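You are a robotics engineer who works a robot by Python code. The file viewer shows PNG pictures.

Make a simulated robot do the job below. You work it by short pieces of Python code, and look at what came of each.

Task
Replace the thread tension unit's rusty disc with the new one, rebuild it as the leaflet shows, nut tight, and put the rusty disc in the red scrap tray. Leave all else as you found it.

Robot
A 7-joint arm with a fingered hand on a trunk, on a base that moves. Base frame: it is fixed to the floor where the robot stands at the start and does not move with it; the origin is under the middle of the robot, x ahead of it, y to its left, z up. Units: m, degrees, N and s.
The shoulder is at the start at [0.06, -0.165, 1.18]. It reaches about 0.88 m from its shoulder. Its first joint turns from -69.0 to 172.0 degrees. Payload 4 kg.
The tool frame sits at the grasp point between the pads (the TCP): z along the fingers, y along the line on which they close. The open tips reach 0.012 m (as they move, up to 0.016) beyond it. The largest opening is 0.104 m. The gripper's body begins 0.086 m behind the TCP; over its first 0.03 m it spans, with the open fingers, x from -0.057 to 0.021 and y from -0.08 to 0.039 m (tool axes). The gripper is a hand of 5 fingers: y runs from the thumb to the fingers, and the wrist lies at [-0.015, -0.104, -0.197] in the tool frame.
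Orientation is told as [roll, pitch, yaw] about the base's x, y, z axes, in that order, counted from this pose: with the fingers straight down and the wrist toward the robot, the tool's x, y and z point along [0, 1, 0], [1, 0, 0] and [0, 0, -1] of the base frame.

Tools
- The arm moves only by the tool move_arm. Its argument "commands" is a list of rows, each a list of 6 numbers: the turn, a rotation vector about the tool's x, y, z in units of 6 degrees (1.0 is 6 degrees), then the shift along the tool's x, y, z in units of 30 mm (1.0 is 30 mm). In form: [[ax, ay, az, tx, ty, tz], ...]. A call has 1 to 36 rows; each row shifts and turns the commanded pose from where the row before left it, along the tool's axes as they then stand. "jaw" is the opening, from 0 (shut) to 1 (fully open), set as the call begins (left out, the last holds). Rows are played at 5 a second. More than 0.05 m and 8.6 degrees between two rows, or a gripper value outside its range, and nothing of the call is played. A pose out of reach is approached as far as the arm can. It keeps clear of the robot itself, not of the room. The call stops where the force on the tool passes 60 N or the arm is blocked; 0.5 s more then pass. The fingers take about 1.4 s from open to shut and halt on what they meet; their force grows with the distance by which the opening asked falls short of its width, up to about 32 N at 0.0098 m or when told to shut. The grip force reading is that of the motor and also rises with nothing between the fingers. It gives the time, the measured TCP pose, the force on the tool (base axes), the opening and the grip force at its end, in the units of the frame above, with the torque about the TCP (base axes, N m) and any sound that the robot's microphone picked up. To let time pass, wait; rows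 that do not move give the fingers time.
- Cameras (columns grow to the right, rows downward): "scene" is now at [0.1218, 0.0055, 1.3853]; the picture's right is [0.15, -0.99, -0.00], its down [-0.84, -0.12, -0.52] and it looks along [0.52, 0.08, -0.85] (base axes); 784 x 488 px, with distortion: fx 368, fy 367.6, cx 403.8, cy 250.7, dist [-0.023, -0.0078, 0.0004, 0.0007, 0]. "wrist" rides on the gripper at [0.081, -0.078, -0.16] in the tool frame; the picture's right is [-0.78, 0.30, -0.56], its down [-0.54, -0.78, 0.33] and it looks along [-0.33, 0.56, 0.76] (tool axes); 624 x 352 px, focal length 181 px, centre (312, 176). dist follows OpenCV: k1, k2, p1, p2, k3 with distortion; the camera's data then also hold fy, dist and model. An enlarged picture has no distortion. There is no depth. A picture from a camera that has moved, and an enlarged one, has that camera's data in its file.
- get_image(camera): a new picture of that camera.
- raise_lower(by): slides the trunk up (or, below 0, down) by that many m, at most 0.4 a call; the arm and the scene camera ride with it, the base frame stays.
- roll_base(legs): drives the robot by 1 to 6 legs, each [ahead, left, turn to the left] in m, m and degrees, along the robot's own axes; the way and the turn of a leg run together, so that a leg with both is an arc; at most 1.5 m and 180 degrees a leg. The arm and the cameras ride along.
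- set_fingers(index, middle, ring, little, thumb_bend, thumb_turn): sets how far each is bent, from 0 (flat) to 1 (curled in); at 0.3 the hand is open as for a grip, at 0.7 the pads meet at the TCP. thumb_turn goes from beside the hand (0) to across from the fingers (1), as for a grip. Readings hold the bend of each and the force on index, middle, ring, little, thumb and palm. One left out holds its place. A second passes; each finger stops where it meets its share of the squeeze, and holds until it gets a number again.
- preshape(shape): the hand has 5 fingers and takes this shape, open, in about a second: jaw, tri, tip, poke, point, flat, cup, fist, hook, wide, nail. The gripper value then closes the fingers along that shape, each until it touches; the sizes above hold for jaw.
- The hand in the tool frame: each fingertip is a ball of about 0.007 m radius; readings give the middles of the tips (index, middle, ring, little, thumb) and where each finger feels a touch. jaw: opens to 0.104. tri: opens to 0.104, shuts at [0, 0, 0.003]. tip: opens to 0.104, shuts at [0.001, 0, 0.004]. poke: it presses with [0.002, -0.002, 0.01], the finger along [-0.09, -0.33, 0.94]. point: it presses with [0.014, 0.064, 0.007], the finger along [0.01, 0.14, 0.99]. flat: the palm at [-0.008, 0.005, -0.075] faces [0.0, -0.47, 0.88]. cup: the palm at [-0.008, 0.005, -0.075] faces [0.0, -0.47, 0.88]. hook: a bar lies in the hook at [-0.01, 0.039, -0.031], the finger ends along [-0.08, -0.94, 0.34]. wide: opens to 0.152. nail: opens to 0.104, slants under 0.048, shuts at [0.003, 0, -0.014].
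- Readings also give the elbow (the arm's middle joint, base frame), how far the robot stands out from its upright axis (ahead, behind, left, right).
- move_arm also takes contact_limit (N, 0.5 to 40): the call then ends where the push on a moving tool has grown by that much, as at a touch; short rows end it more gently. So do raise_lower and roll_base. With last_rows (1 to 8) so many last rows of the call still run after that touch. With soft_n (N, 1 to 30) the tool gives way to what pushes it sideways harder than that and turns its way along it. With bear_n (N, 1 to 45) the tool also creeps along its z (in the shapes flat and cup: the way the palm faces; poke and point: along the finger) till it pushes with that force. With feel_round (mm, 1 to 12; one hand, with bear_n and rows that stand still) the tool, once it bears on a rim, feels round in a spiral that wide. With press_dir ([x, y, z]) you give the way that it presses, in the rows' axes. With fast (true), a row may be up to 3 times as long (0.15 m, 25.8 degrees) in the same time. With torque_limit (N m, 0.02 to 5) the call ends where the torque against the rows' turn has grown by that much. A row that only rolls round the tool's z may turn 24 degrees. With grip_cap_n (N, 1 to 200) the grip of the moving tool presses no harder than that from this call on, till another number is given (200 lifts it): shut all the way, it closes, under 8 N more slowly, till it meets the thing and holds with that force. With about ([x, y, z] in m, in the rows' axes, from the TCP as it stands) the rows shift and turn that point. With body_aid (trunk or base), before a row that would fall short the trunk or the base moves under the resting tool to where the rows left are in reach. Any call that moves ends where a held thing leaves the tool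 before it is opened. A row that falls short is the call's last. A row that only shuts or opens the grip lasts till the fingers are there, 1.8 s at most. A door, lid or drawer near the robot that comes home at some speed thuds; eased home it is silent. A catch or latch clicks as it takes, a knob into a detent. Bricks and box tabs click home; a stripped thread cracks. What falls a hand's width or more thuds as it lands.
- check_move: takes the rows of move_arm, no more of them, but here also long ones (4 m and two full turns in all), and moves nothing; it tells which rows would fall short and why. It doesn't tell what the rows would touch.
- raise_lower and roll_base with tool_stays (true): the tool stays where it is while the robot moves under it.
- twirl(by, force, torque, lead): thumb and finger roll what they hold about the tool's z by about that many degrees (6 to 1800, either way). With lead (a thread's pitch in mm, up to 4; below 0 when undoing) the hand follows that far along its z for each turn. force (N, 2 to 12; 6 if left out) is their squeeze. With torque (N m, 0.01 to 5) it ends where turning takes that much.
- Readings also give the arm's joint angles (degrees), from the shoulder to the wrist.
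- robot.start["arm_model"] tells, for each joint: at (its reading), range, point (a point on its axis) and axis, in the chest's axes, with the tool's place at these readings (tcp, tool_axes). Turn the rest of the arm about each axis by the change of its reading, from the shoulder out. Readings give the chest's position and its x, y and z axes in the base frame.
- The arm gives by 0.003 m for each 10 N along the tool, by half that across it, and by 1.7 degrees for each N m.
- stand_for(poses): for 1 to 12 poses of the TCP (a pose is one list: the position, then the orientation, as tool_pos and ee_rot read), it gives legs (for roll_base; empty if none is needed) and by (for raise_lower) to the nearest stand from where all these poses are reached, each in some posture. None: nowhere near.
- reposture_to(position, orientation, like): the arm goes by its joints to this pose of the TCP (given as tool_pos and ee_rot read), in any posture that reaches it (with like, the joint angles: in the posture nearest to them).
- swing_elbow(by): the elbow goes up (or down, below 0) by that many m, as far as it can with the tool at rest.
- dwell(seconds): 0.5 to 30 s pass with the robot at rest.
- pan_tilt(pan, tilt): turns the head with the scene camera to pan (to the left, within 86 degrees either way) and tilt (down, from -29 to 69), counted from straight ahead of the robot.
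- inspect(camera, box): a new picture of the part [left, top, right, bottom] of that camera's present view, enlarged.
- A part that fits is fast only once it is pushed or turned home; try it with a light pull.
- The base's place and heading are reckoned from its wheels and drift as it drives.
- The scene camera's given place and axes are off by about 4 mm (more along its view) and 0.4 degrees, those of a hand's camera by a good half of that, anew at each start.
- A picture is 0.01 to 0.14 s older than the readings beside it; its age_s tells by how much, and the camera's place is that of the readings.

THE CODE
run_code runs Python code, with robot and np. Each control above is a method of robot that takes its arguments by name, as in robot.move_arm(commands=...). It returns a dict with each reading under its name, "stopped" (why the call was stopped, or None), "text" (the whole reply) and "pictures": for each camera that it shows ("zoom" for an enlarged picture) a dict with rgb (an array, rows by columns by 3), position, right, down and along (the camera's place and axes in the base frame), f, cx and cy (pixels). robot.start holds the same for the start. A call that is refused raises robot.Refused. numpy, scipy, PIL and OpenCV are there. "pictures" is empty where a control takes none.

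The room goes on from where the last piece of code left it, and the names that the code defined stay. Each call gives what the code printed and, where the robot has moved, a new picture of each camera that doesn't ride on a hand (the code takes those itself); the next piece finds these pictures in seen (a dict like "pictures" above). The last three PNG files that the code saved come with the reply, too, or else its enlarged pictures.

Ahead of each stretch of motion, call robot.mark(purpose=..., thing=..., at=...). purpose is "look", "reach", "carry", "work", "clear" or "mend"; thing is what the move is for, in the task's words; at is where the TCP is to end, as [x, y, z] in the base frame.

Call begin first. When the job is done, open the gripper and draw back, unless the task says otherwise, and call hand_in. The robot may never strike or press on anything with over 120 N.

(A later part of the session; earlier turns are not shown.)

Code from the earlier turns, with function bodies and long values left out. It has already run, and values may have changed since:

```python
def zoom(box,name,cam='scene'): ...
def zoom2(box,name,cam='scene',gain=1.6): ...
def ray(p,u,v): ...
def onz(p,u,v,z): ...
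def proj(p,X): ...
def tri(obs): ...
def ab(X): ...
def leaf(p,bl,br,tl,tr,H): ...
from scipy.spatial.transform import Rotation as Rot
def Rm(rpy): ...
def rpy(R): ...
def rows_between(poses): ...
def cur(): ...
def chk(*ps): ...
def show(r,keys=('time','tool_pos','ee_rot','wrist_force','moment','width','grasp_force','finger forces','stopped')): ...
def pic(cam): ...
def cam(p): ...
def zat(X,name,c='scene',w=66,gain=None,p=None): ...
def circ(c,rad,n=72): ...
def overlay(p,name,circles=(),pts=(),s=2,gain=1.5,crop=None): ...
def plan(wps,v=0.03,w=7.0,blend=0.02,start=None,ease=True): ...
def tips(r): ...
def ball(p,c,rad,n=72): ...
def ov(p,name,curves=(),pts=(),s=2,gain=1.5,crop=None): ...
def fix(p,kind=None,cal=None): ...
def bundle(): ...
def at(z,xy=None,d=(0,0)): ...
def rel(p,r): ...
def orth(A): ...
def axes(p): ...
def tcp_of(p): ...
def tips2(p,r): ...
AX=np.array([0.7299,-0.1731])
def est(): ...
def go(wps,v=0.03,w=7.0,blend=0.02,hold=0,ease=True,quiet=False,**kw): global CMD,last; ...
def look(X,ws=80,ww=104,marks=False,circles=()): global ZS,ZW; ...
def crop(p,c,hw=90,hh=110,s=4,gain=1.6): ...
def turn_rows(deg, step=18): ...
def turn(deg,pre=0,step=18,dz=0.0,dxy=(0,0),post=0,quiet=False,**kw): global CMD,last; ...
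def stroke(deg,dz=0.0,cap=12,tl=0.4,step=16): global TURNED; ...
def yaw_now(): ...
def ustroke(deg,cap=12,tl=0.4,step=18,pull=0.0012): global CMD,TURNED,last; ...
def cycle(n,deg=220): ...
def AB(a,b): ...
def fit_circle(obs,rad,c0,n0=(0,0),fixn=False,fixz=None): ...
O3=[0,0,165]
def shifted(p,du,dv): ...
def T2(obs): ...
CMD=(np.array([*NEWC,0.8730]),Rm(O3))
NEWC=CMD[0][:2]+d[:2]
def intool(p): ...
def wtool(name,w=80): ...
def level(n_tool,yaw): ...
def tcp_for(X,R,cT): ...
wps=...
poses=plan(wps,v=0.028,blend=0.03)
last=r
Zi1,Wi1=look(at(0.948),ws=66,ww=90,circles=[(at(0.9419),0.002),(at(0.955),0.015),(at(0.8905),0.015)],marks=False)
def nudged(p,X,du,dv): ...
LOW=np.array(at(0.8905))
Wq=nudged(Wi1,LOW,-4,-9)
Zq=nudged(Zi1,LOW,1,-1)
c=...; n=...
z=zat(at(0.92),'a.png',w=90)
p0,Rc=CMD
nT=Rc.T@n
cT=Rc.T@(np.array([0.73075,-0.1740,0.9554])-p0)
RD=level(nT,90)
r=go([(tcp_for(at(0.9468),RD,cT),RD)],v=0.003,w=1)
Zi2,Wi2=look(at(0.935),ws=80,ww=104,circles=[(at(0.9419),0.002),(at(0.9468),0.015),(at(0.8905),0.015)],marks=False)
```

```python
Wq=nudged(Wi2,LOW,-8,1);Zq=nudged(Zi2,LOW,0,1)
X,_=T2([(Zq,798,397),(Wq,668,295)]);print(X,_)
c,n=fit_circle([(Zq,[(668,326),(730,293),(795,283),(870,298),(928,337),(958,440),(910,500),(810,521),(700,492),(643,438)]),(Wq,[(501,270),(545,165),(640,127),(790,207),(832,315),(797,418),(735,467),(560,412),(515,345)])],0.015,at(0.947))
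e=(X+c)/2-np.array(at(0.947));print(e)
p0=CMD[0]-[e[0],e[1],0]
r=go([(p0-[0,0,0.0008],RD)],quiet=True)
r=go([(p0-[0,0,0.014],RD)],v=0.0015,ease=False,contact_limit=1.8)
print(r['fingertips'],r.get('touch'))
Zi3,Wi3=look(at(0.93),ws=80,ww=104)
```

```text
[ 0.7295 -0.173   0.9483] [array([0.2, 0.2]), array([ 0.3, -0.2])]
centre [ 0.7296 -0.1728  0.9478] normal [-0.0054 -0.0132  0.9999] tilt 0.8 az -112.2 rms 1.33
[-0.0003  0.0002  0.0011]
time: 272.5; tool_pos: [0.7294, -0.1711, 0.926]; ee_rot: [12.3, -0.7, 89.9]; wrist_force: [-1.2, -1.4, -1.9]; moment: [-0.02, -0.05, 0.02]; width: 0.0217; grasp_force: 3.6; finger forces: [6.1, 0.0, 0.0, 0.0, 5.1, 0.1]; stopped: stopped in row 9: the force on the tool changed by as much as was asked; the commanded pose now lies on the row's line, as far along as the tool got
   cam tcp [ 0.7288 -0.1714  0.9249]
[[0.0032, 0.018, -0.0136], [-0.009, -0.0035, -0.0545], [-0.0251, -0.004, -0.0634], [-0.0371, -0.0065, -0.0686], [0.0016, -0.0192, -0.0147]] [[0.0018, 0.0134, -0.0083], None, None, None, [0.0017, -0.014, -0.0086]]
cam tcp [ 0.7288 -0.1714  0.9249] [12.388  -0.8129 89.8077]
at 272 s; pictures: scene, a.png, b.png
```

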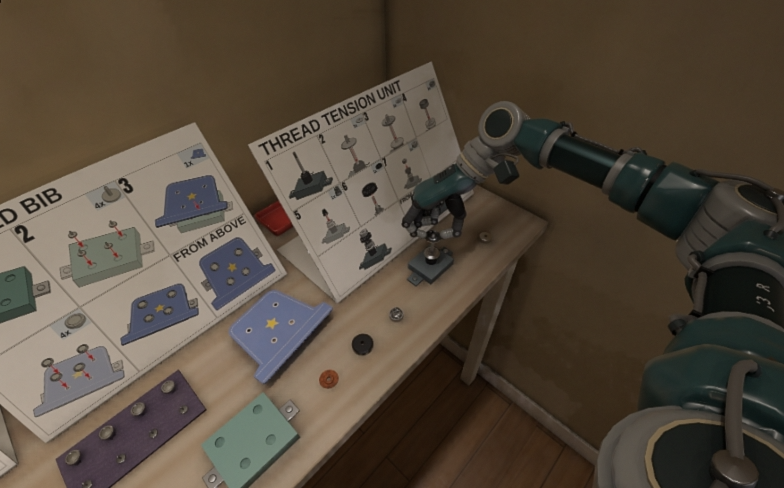

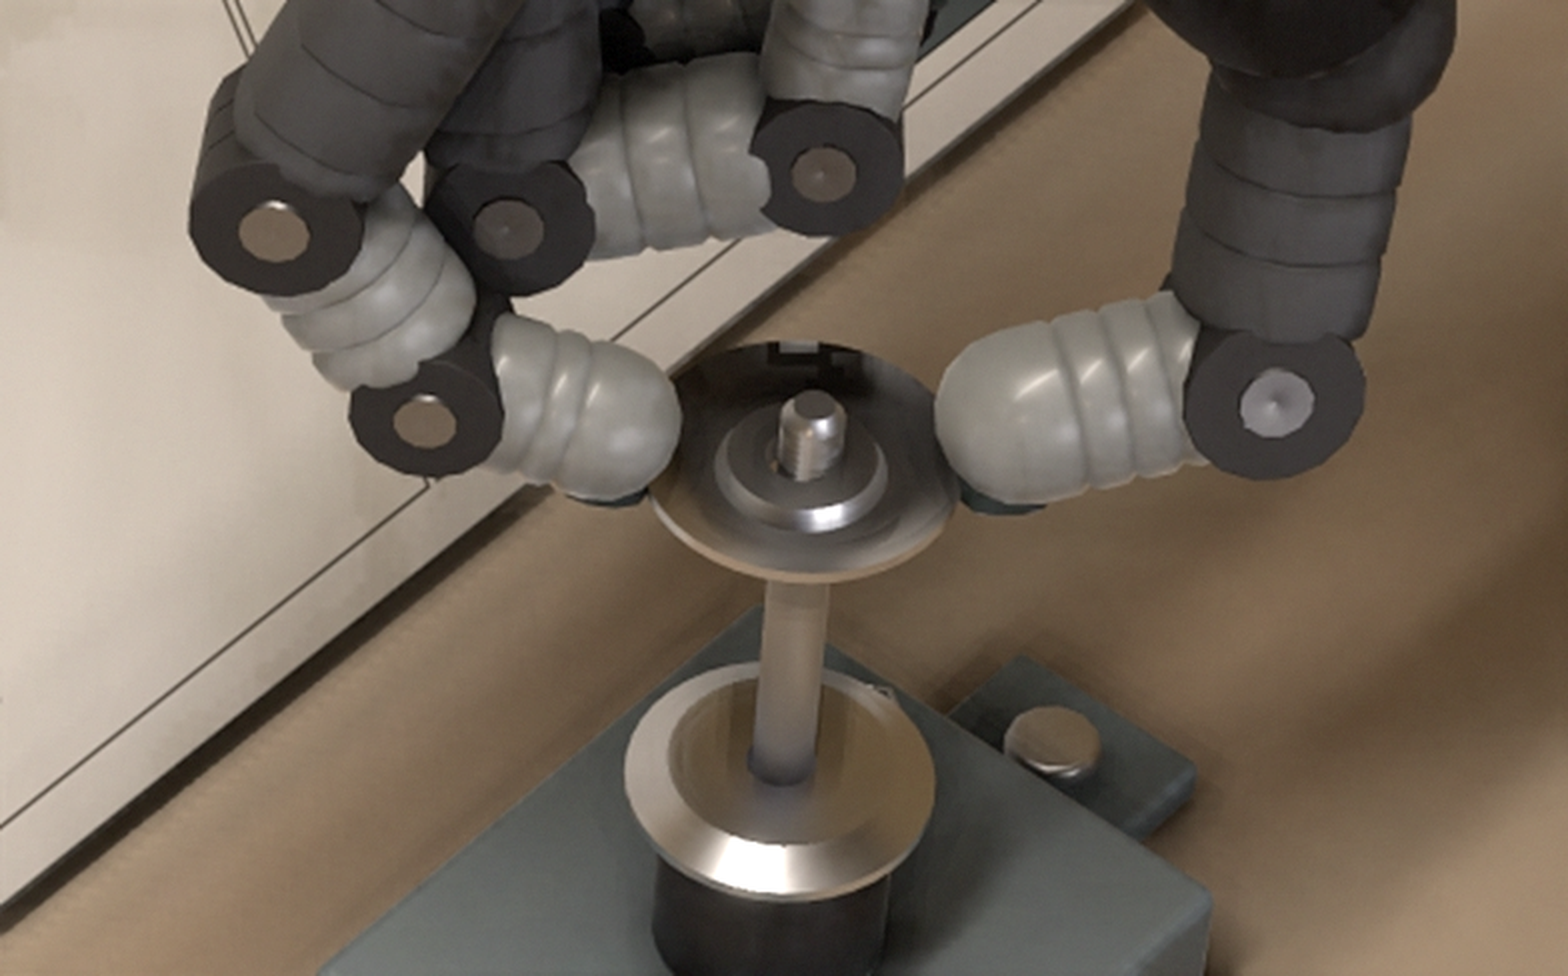

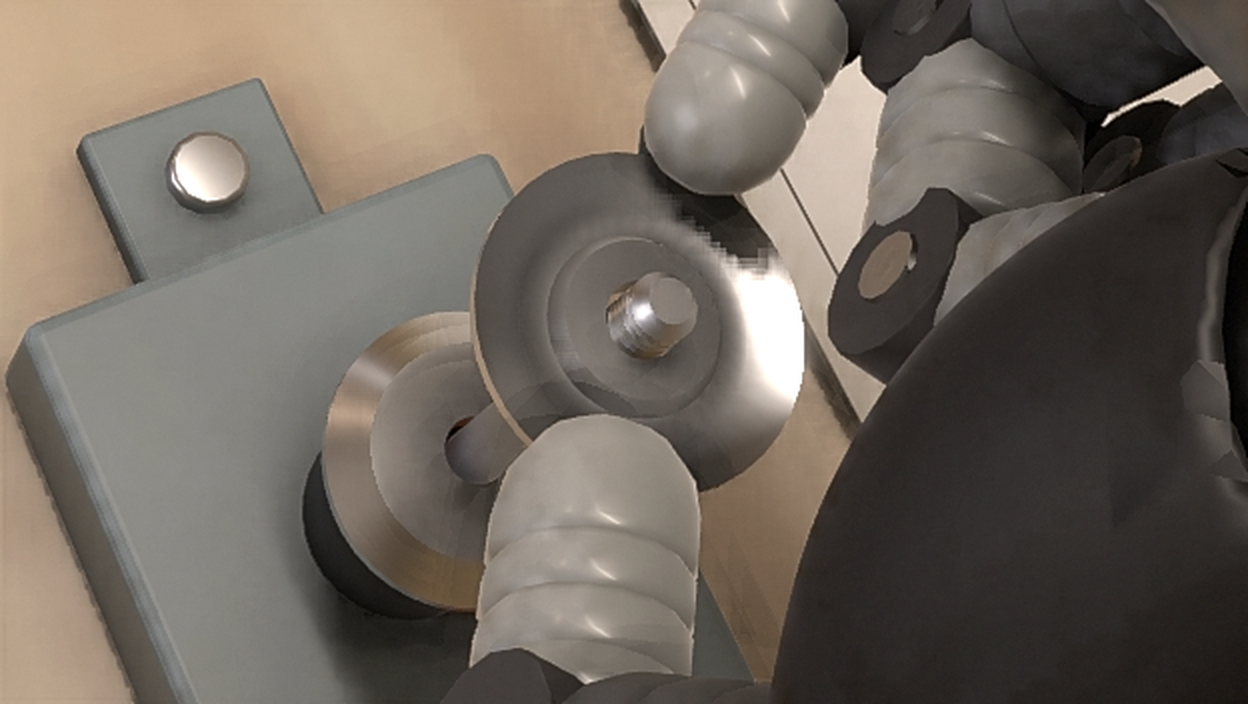

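```python
import inspect as _i
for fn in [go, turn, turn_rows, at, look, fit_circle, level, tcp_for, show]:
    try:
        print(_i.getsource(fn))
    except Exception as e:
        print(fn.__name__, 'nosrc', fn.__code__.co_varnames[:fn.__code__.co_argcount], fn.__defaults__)
print(p0, RD, cT, AX, CMD)
zs,zw=look(np.array([AX[0],AX[1],0.925]),0.06,0.06,[],circles=[])
```

```text
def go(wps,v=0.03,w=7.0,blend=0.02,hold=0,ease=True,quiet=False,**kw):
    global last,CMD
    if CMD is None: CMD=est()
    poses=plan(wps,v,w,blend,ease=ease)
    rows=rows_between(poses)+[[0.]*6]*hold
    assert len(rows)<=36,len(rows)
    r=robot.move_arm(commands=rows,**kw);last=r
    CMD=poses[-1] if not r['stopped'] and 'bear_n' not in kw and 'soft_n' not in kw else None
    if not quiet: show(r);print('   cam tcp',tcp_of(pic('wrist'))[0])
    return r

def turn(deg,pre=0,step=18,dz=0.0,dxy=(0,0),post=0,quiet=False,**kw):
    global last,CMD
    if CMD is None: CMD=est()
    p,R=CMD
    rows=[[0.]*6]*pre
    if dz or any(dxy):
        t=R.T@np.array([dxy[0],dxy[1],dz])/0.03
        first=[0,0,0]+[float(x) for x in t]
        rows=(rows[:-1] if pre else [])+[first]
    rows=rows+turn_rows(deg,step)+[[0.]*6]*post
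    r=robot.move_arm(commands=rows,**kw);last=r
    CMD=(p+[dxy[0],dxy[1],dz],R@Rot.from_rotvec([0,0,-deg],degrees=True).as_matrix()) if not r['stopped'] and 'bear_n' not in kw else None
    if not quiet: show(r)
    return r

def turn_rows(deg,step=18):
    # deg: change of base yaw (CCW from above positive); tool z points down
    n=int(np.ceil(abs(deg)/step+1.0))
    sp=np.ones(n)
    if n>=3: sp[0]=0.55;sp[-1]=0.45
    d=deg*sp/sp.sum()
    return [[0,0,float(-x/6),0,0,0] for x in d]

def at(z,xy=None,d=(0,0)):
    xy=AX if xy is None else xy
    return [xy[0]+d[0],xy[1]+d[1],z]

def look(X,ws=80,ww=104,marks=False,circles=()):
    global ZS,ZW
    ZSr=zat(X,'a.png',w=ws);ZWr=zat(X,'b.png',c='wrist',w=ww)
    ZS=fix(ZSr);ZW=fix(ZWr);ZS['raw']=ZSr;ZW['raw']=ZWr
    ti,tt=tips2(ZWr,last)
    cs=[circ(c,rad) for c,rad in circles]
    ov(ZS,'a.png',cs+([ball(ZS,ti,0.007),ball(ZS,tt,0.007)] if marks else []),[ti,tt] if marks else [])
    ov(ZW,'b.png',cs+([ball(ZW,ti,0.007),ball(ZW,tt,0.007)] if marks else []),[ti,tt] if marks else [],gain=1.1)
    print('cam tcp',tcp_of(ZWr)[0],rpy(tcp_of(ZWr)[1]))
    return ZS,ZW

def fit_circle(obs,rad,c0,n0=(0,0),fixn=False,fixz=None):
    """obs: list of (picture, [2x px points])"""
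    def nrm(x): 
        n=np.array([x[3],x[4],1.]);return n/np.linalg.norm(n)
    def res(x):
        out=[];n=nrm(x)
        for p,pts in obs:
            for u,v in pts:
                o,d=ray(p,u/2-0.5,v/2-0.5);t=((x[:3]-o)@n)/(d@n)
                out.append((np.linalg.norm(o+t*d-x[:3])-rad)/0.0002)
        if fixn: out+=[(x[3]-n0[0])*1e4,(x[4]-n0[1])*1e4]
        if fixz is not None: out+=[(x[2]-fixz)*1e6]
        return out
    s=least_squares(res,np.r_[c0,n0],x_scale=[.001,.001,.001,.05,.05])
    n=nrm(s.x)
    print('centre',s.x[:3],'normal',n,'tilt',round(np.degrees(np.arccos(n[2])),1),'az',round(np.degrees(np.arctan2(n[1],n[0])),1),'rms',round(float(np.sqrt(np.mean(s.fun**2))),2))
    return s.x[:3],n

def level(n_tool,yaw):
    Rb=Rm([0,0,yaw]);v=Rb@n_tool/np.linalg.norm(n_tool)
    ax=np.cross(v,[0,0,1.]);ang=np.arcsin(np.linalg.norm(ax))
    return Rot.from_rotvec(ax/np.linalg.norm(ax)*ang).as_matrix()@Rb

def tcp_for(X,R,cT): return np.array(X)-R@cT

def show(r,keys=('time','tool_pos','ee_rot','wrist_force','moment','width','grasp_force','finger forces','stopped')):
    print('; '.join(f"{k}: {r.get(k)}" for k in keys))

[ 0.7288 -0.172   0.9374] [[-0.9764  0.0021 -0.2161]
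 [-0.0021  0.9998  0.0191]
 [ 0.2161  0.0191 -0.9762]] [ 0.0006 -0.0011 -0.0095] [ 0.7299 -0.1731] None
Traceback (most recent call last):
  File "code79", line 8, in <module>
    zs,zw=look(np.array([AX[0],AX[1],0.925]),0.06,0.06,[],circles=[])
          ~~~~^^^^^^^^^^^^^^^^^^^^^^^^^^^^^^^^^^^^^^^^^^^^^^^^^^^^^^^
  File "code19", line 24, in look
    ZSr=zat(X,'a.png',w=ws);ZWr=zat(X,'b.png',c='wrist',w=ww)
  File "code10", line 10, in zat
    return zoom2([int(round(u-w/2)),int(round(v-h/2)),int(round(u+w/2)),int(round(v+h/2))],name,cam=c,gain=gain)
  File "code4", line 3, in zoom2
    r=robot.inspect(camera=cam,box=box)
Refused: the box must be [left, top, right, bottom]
at 272 s; pictures: none, as the robot has not moved
```

```python
zs,zw=look(np.array([AX[0],AX[1],0.925]),80,104)
show(last)
```

```text
cam tcp [ 0.7288 -0.1714  0.9249] [12.388  -0.8129 89.8077]
time: 272.5; tool_pos: [0.7294, -0.1711, 0.926]; ee_rot: [12.3, -0.7, 89.9]; wrist_force: [-1.2, -1.4, -1.9]; moment: [-0.02, -0.05, 0.02]; width: 0.0217; grasp_force: 3.6; finger forces: [6.1, 0.0, 0.0, 0.0, 5.1, 0.1]; stopped: stopped in row 9: the force on the tool changed by as much as was asked; the commanded pose now lies on the row's line, as far along as the tool got
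at 272 s; pictures: a.png, b.png
```

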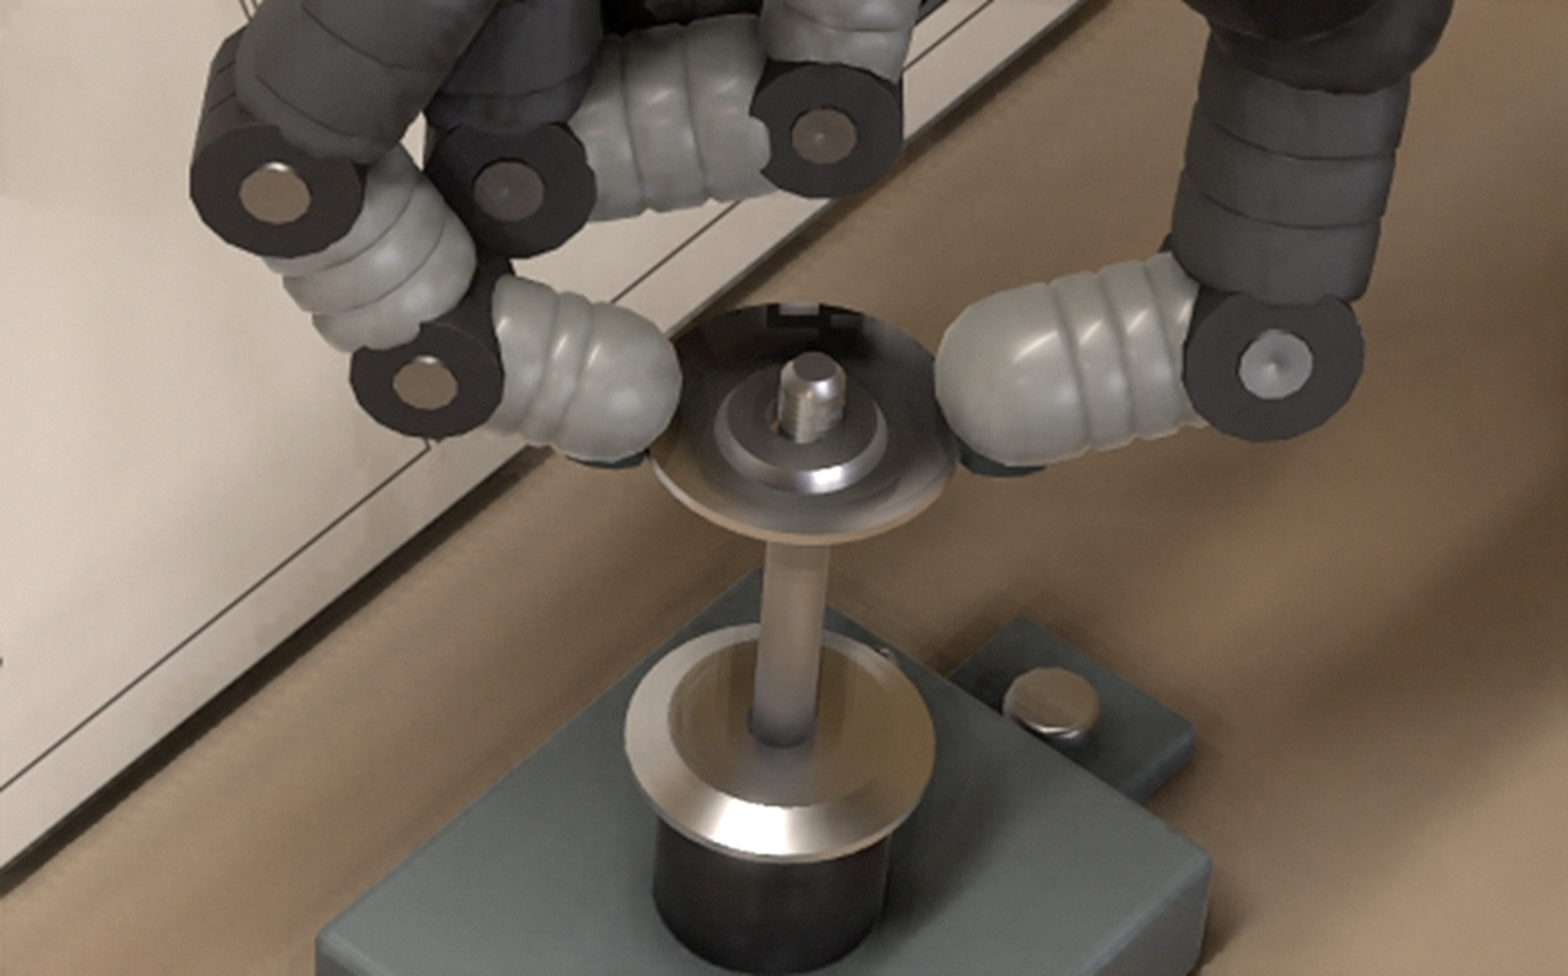

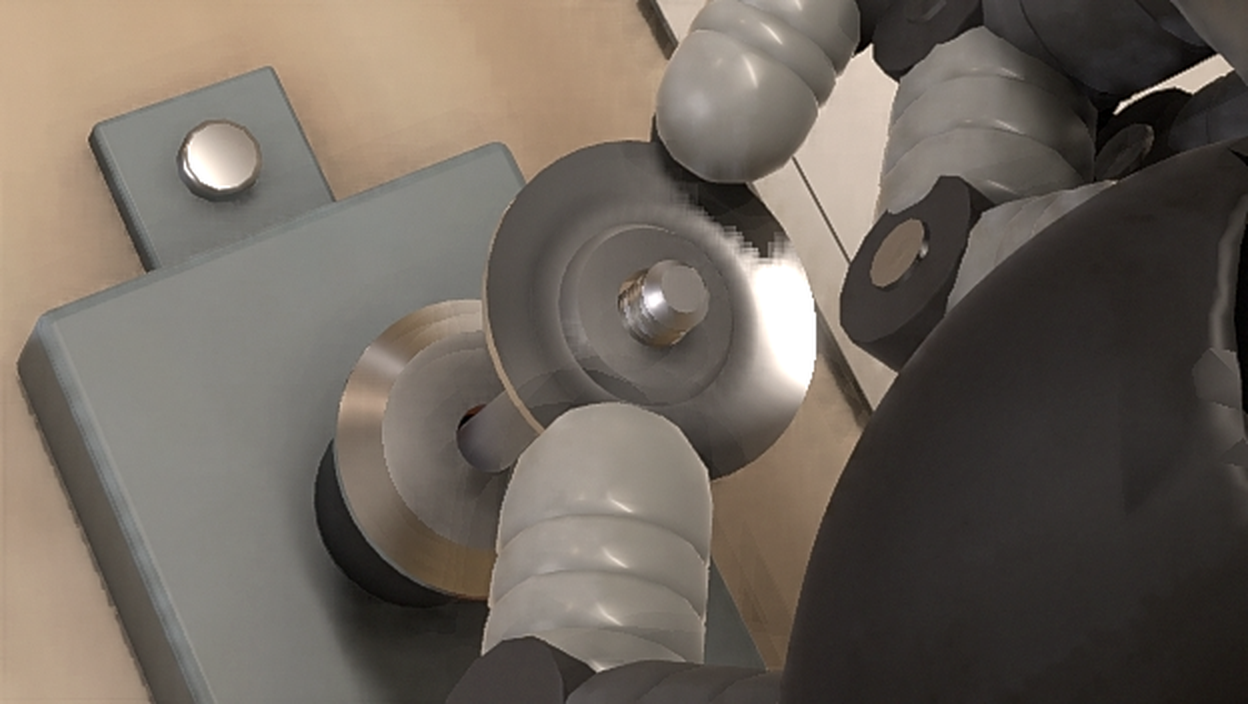

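```python
CMD=(np.array([*p0[:2],0.9250]),RD)
xy=p0[:2]+np.array([-0.0002,-0.0005])
robot.mark(purpose='carry',thing='new disc',at=[float(xy[0]),float(xy[1]),0.888])
r=go([([*xy,0.921],RD),([*xy,0.8885],RD)],v=0.0045,contact_limit=3.0,hold=2)
zs,zw=look(np.array([AX[0],AX[1],0.905]),80,104)
```

```text
time: 273.6; tool_pos: [0.7278, -0.1712, 0.9232]; ee_rot: [12.2, -0.7, 89.9]; wrist_force: [-0.5, -0.6, 0.0]; moment: [0.03, 0.0, 0.0]; width: 0.0217; grasp_force: 4.2; finger forces: [6.6, 0.0, 0.1, 0.0, 4.7, 0.0]; stopped: stopped in row 3: the force on the tool changed by as much as was asked; the commanded pose now lies on the row's line, as far along as the tool got
   cam tcp [ 0.7281 -0.1719  0.9229]
cam tcp [ 0.7281 -0.1719  0.9229] [12.3904 -0.791  89.7029]
at 274 s; pictures: scene, a.png, b.png
```

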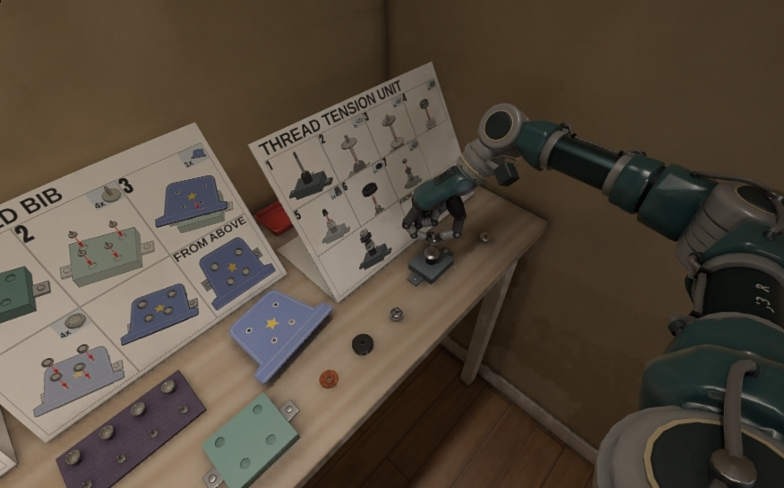

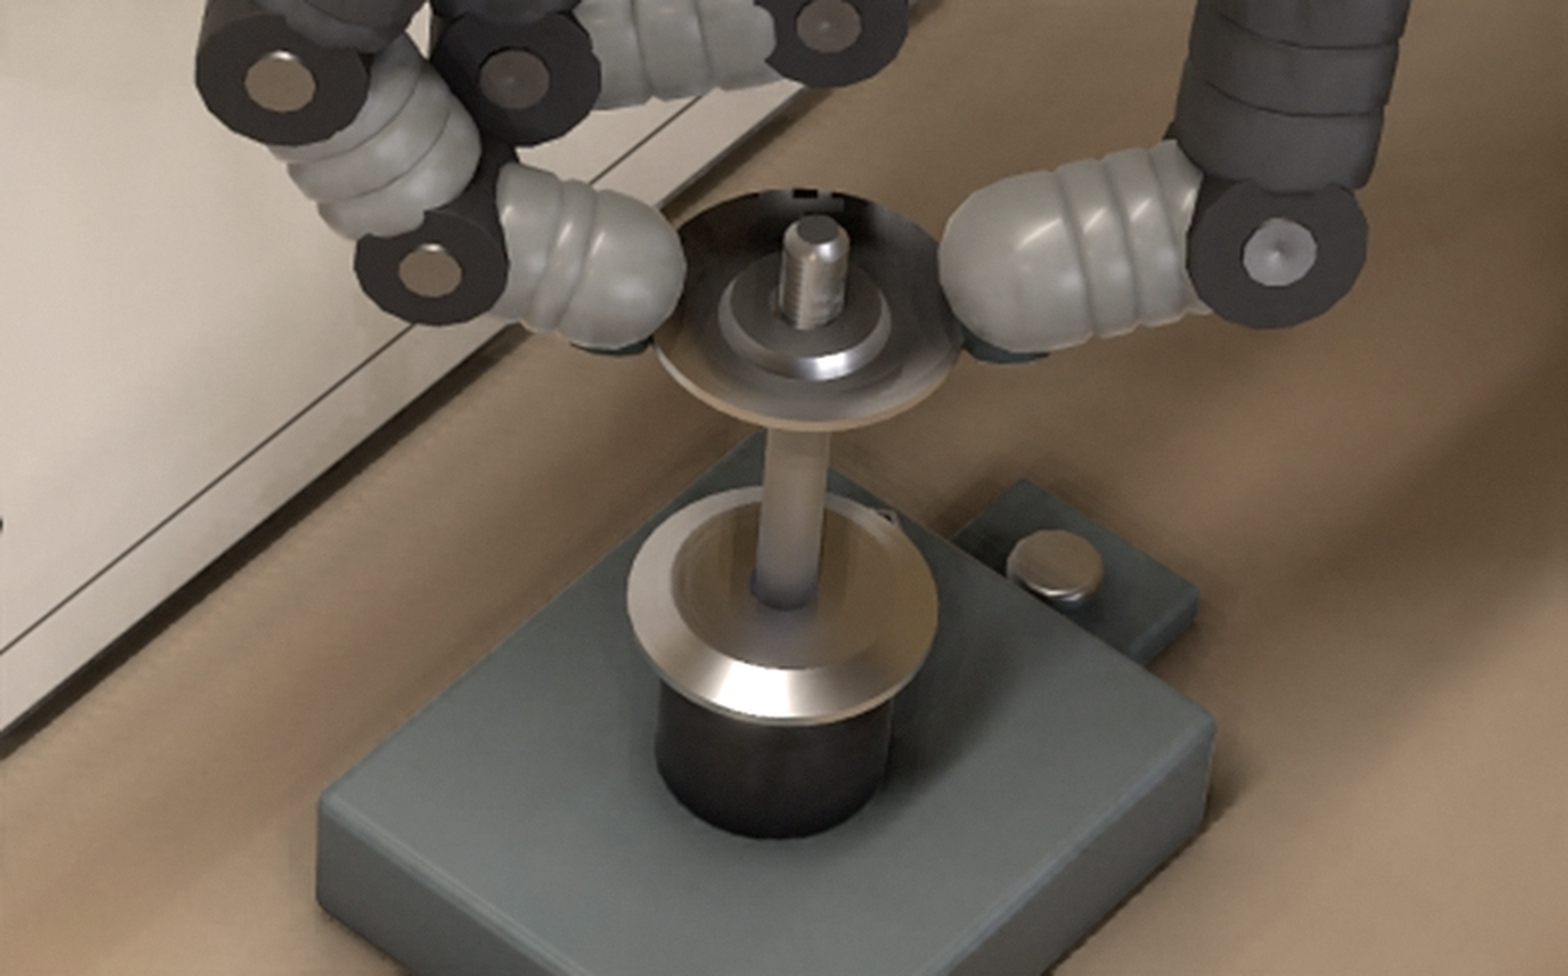

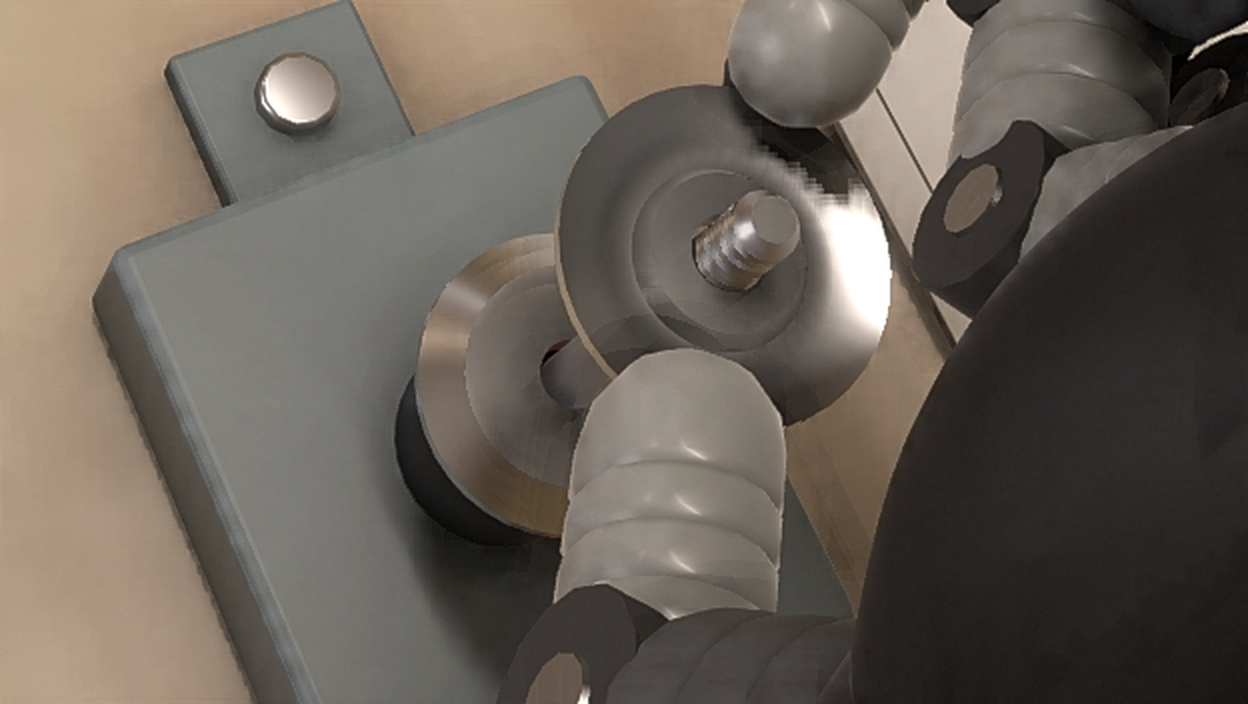

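```python
CMD=(np.array([xy[0],xy[1],0.9228]),RD)
r=go([([*xy,0.8900],RD)],v=0.004,contact_limit=7.0,hold=2)
zs,zw=look(np.array([AX[0],AX[1],0.905]),80,104)
```

```text
time: 276.2; tool_pos: [0.7286, -0.172, 0.8917]; ee_rot: [12.3, -0.7, 89.9]; wrist_force: [-1.0, -0.5, 0.9]; moment: [0.01, -0.02, 0.01]; width: 0.0218; grasp_force: 3.8; finger forces: [6.9, 0.0, 0.0, 0.0, 4.2, 0.1]; stopped: None
   cam tcp [ 0.728  -0.1711  0.8903]
cam tcp [ 0.728  -0.1711  0.8903] [12.3361 -0.7753 89.8229]
at 276 s; pictures: scene, a.png, b.png
```

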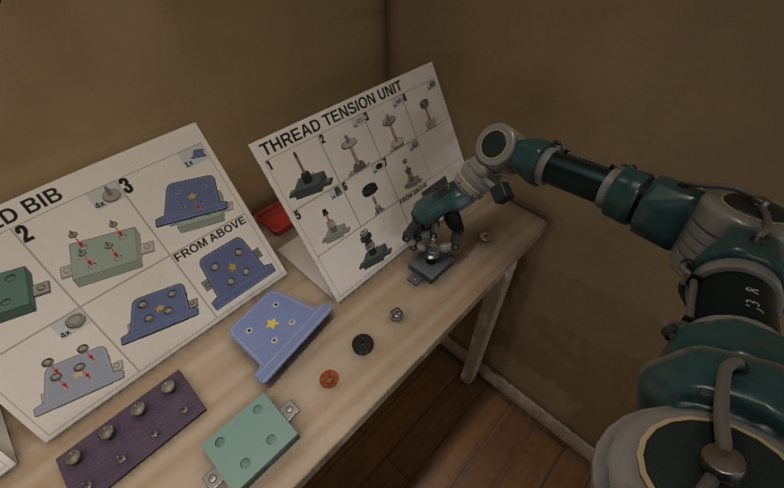

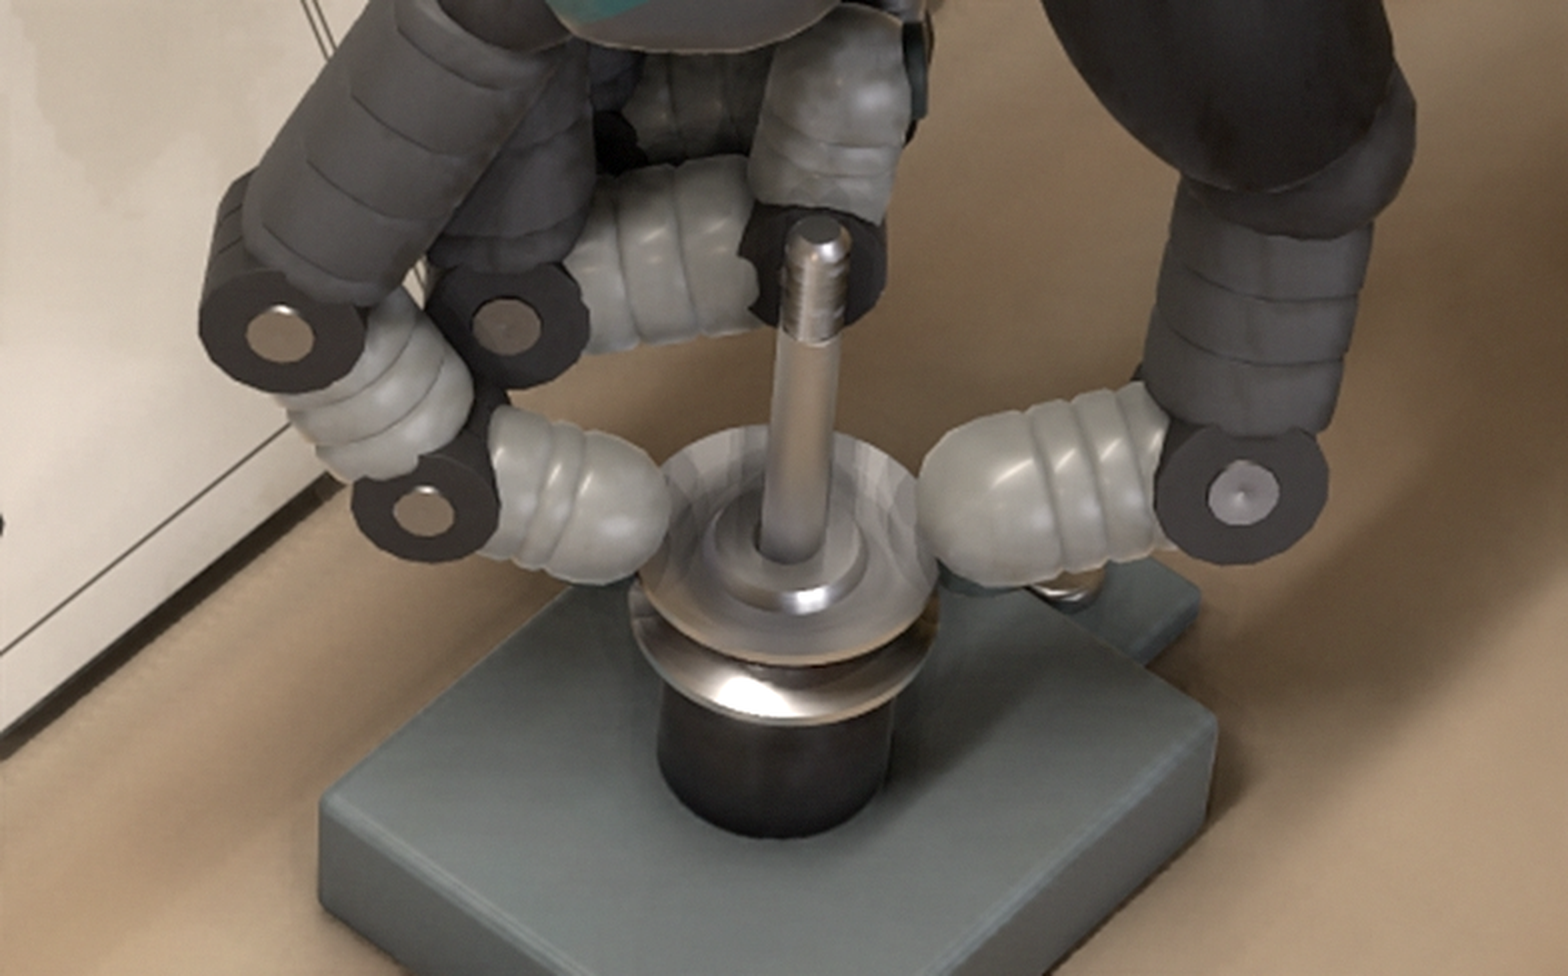

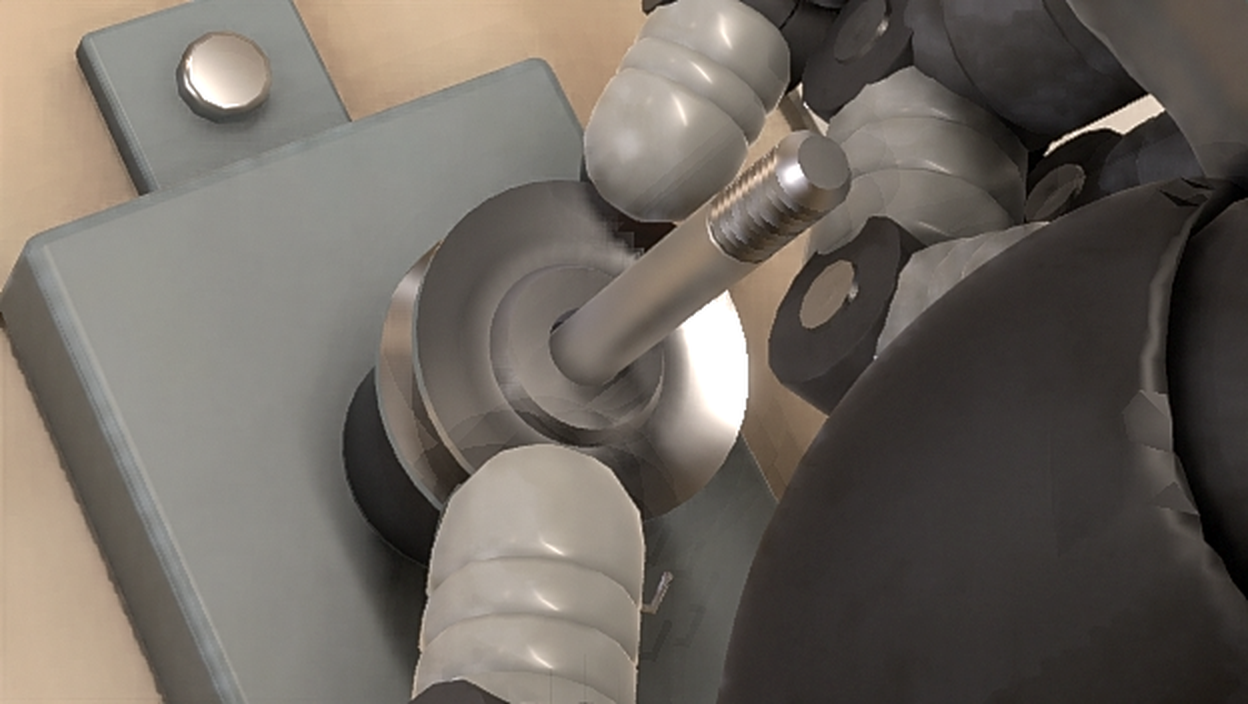

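```python
xy=xy+np.array([0,-0.0004])
r=go([([*xy,0.8868],RD)],v=0.0015,contact_limit=4.0,hold=1)
zs,zw=look(np.array([AX[0],AX[1],0.905]),80,104)
```

```text
time: 277.4; tool_pos: [0.7292, -0.1718, 0.8899]; ee_rot: [12.3, -0.7, 89.9]; wrist_force: [0.5, 0.3, -0.2]; moment: [-0.03, 0.02, 0.03]; width: 0.0218; grasp_force: 3.6; finger forces: [6.9, 0.0, 0.0, 0.0, 4.2, 0.0]; stopped: None
   cam tcp [ 0.7289 -0.1724  0.8878]
cam tcp [ 0.7289 -0.1724  0.8878] [12.4102 -0.7923 89.8677]
at 277 s; pictures: scene, a.png, b.png
```

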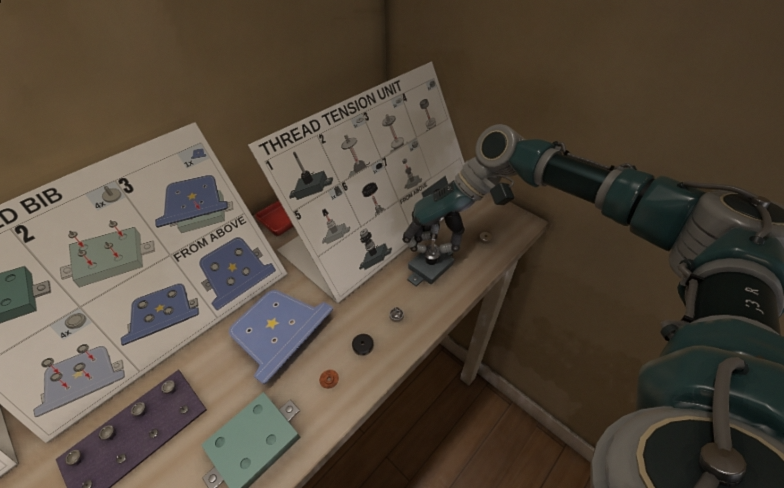

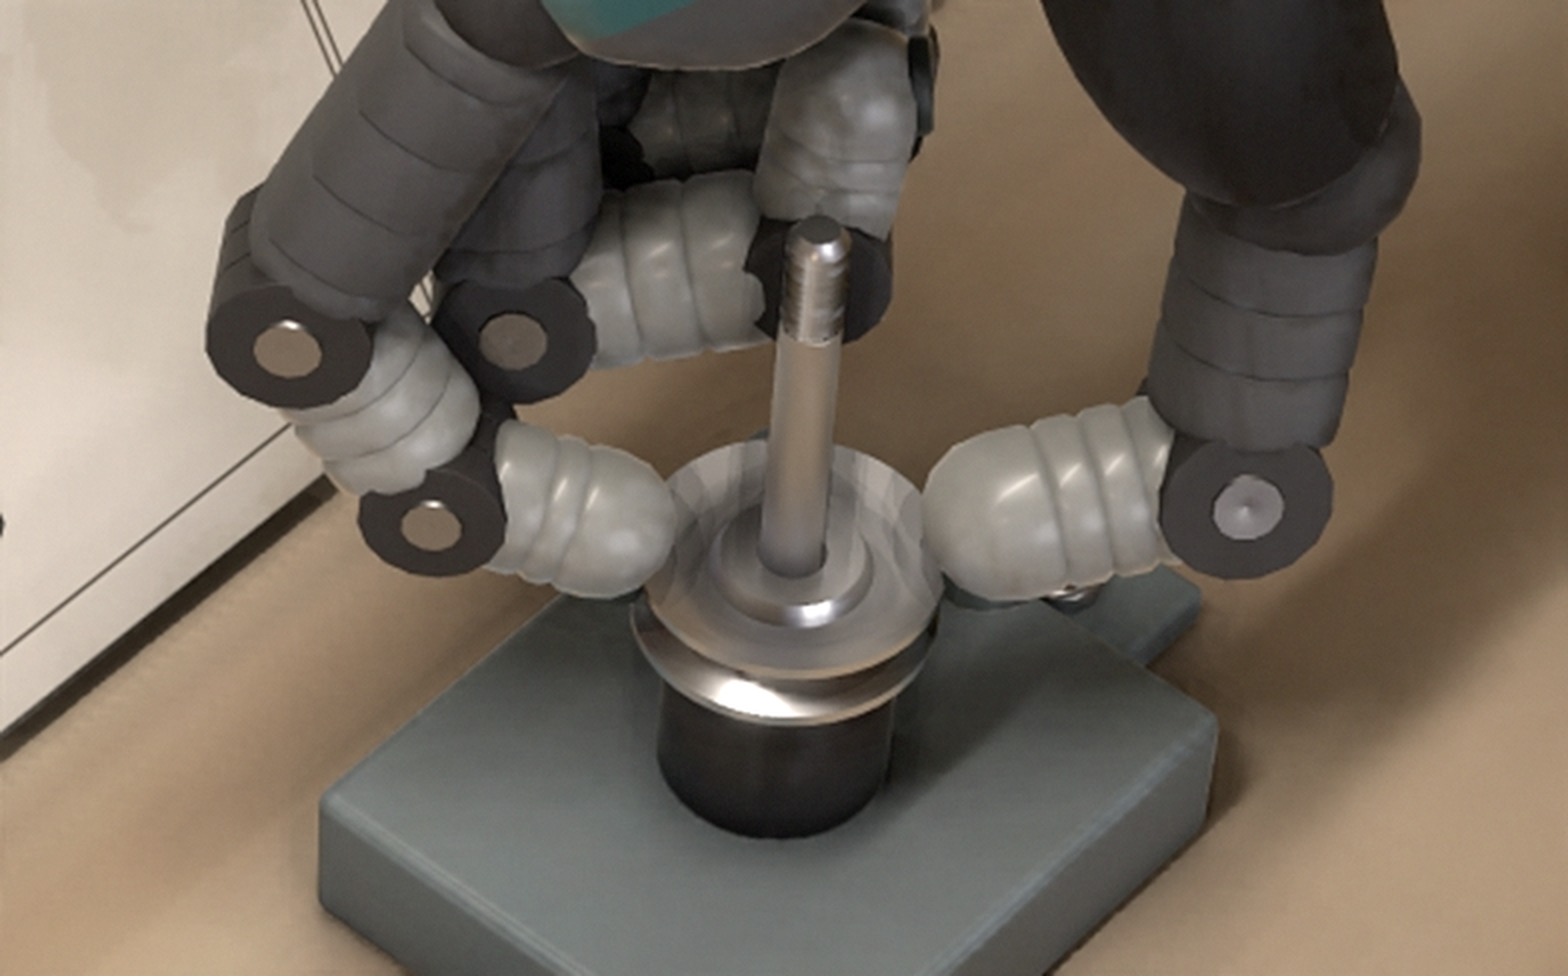

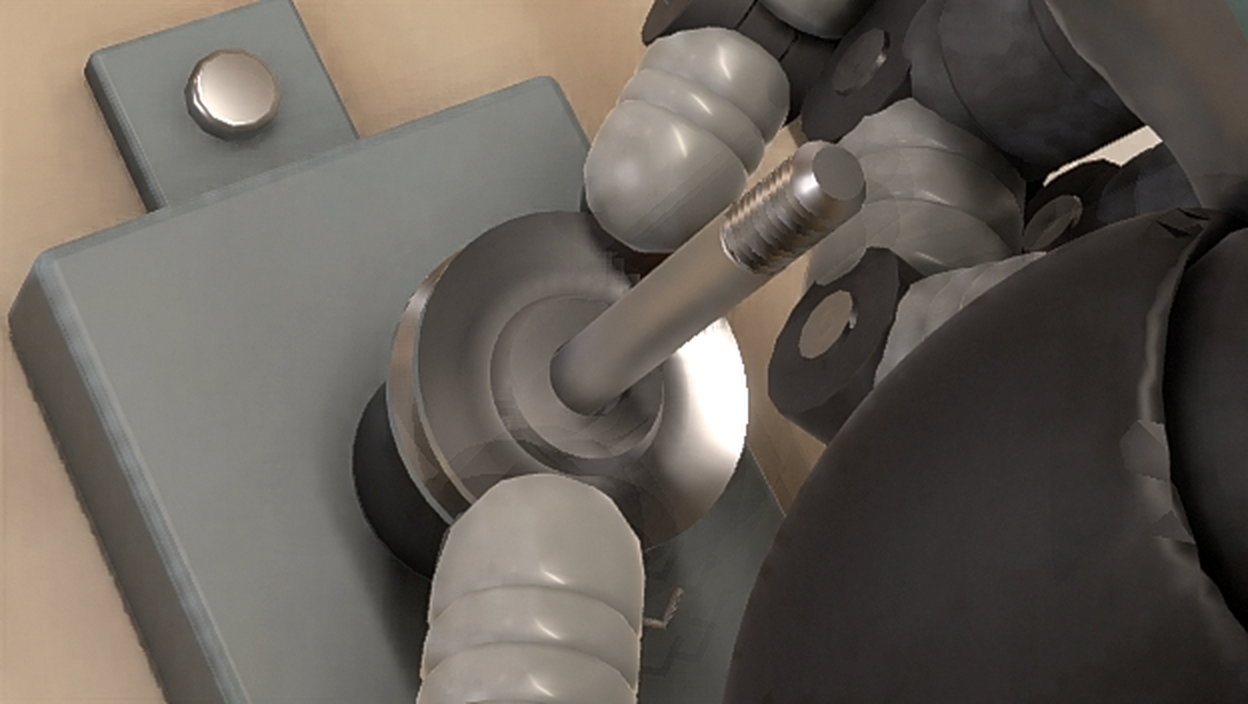

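```python
r=go([([*xy,0.8858],RD)],v=0.0015,hold=0,quiet=True)
robot.mark(purpose='clear',thing='new disc',at=[float(xy[0]),float(xy[1]),0.965])
r=robot.move_arm(commands=[[0.]*6]*2,jaw=0.038/0.104);last=r;show(r)
zs,zw=look(np.array([AX[0],AX[1],0.905]),80,104)
```

```text
time: 279.5; tool_pos: [0.7274, -0.1724, 0.8874]; ee_rot: [12.3, -0.7, 89.9]; wrist_force: [0.1, 0.5, -0.1]; moment: [-0.05, 0.01, 0.01]; width: 0.0371; grasp_force: 0.1; finger forces: [0.0, 0.0, 0.0, 0.0, 0.1, 0.0]; stopped: None
cam tcp [ 0.7277 -0.173   0.886 ] [12.2919 -0.7027 89.7118]
at 280 s; pictures: scene, a.png, b.png
```

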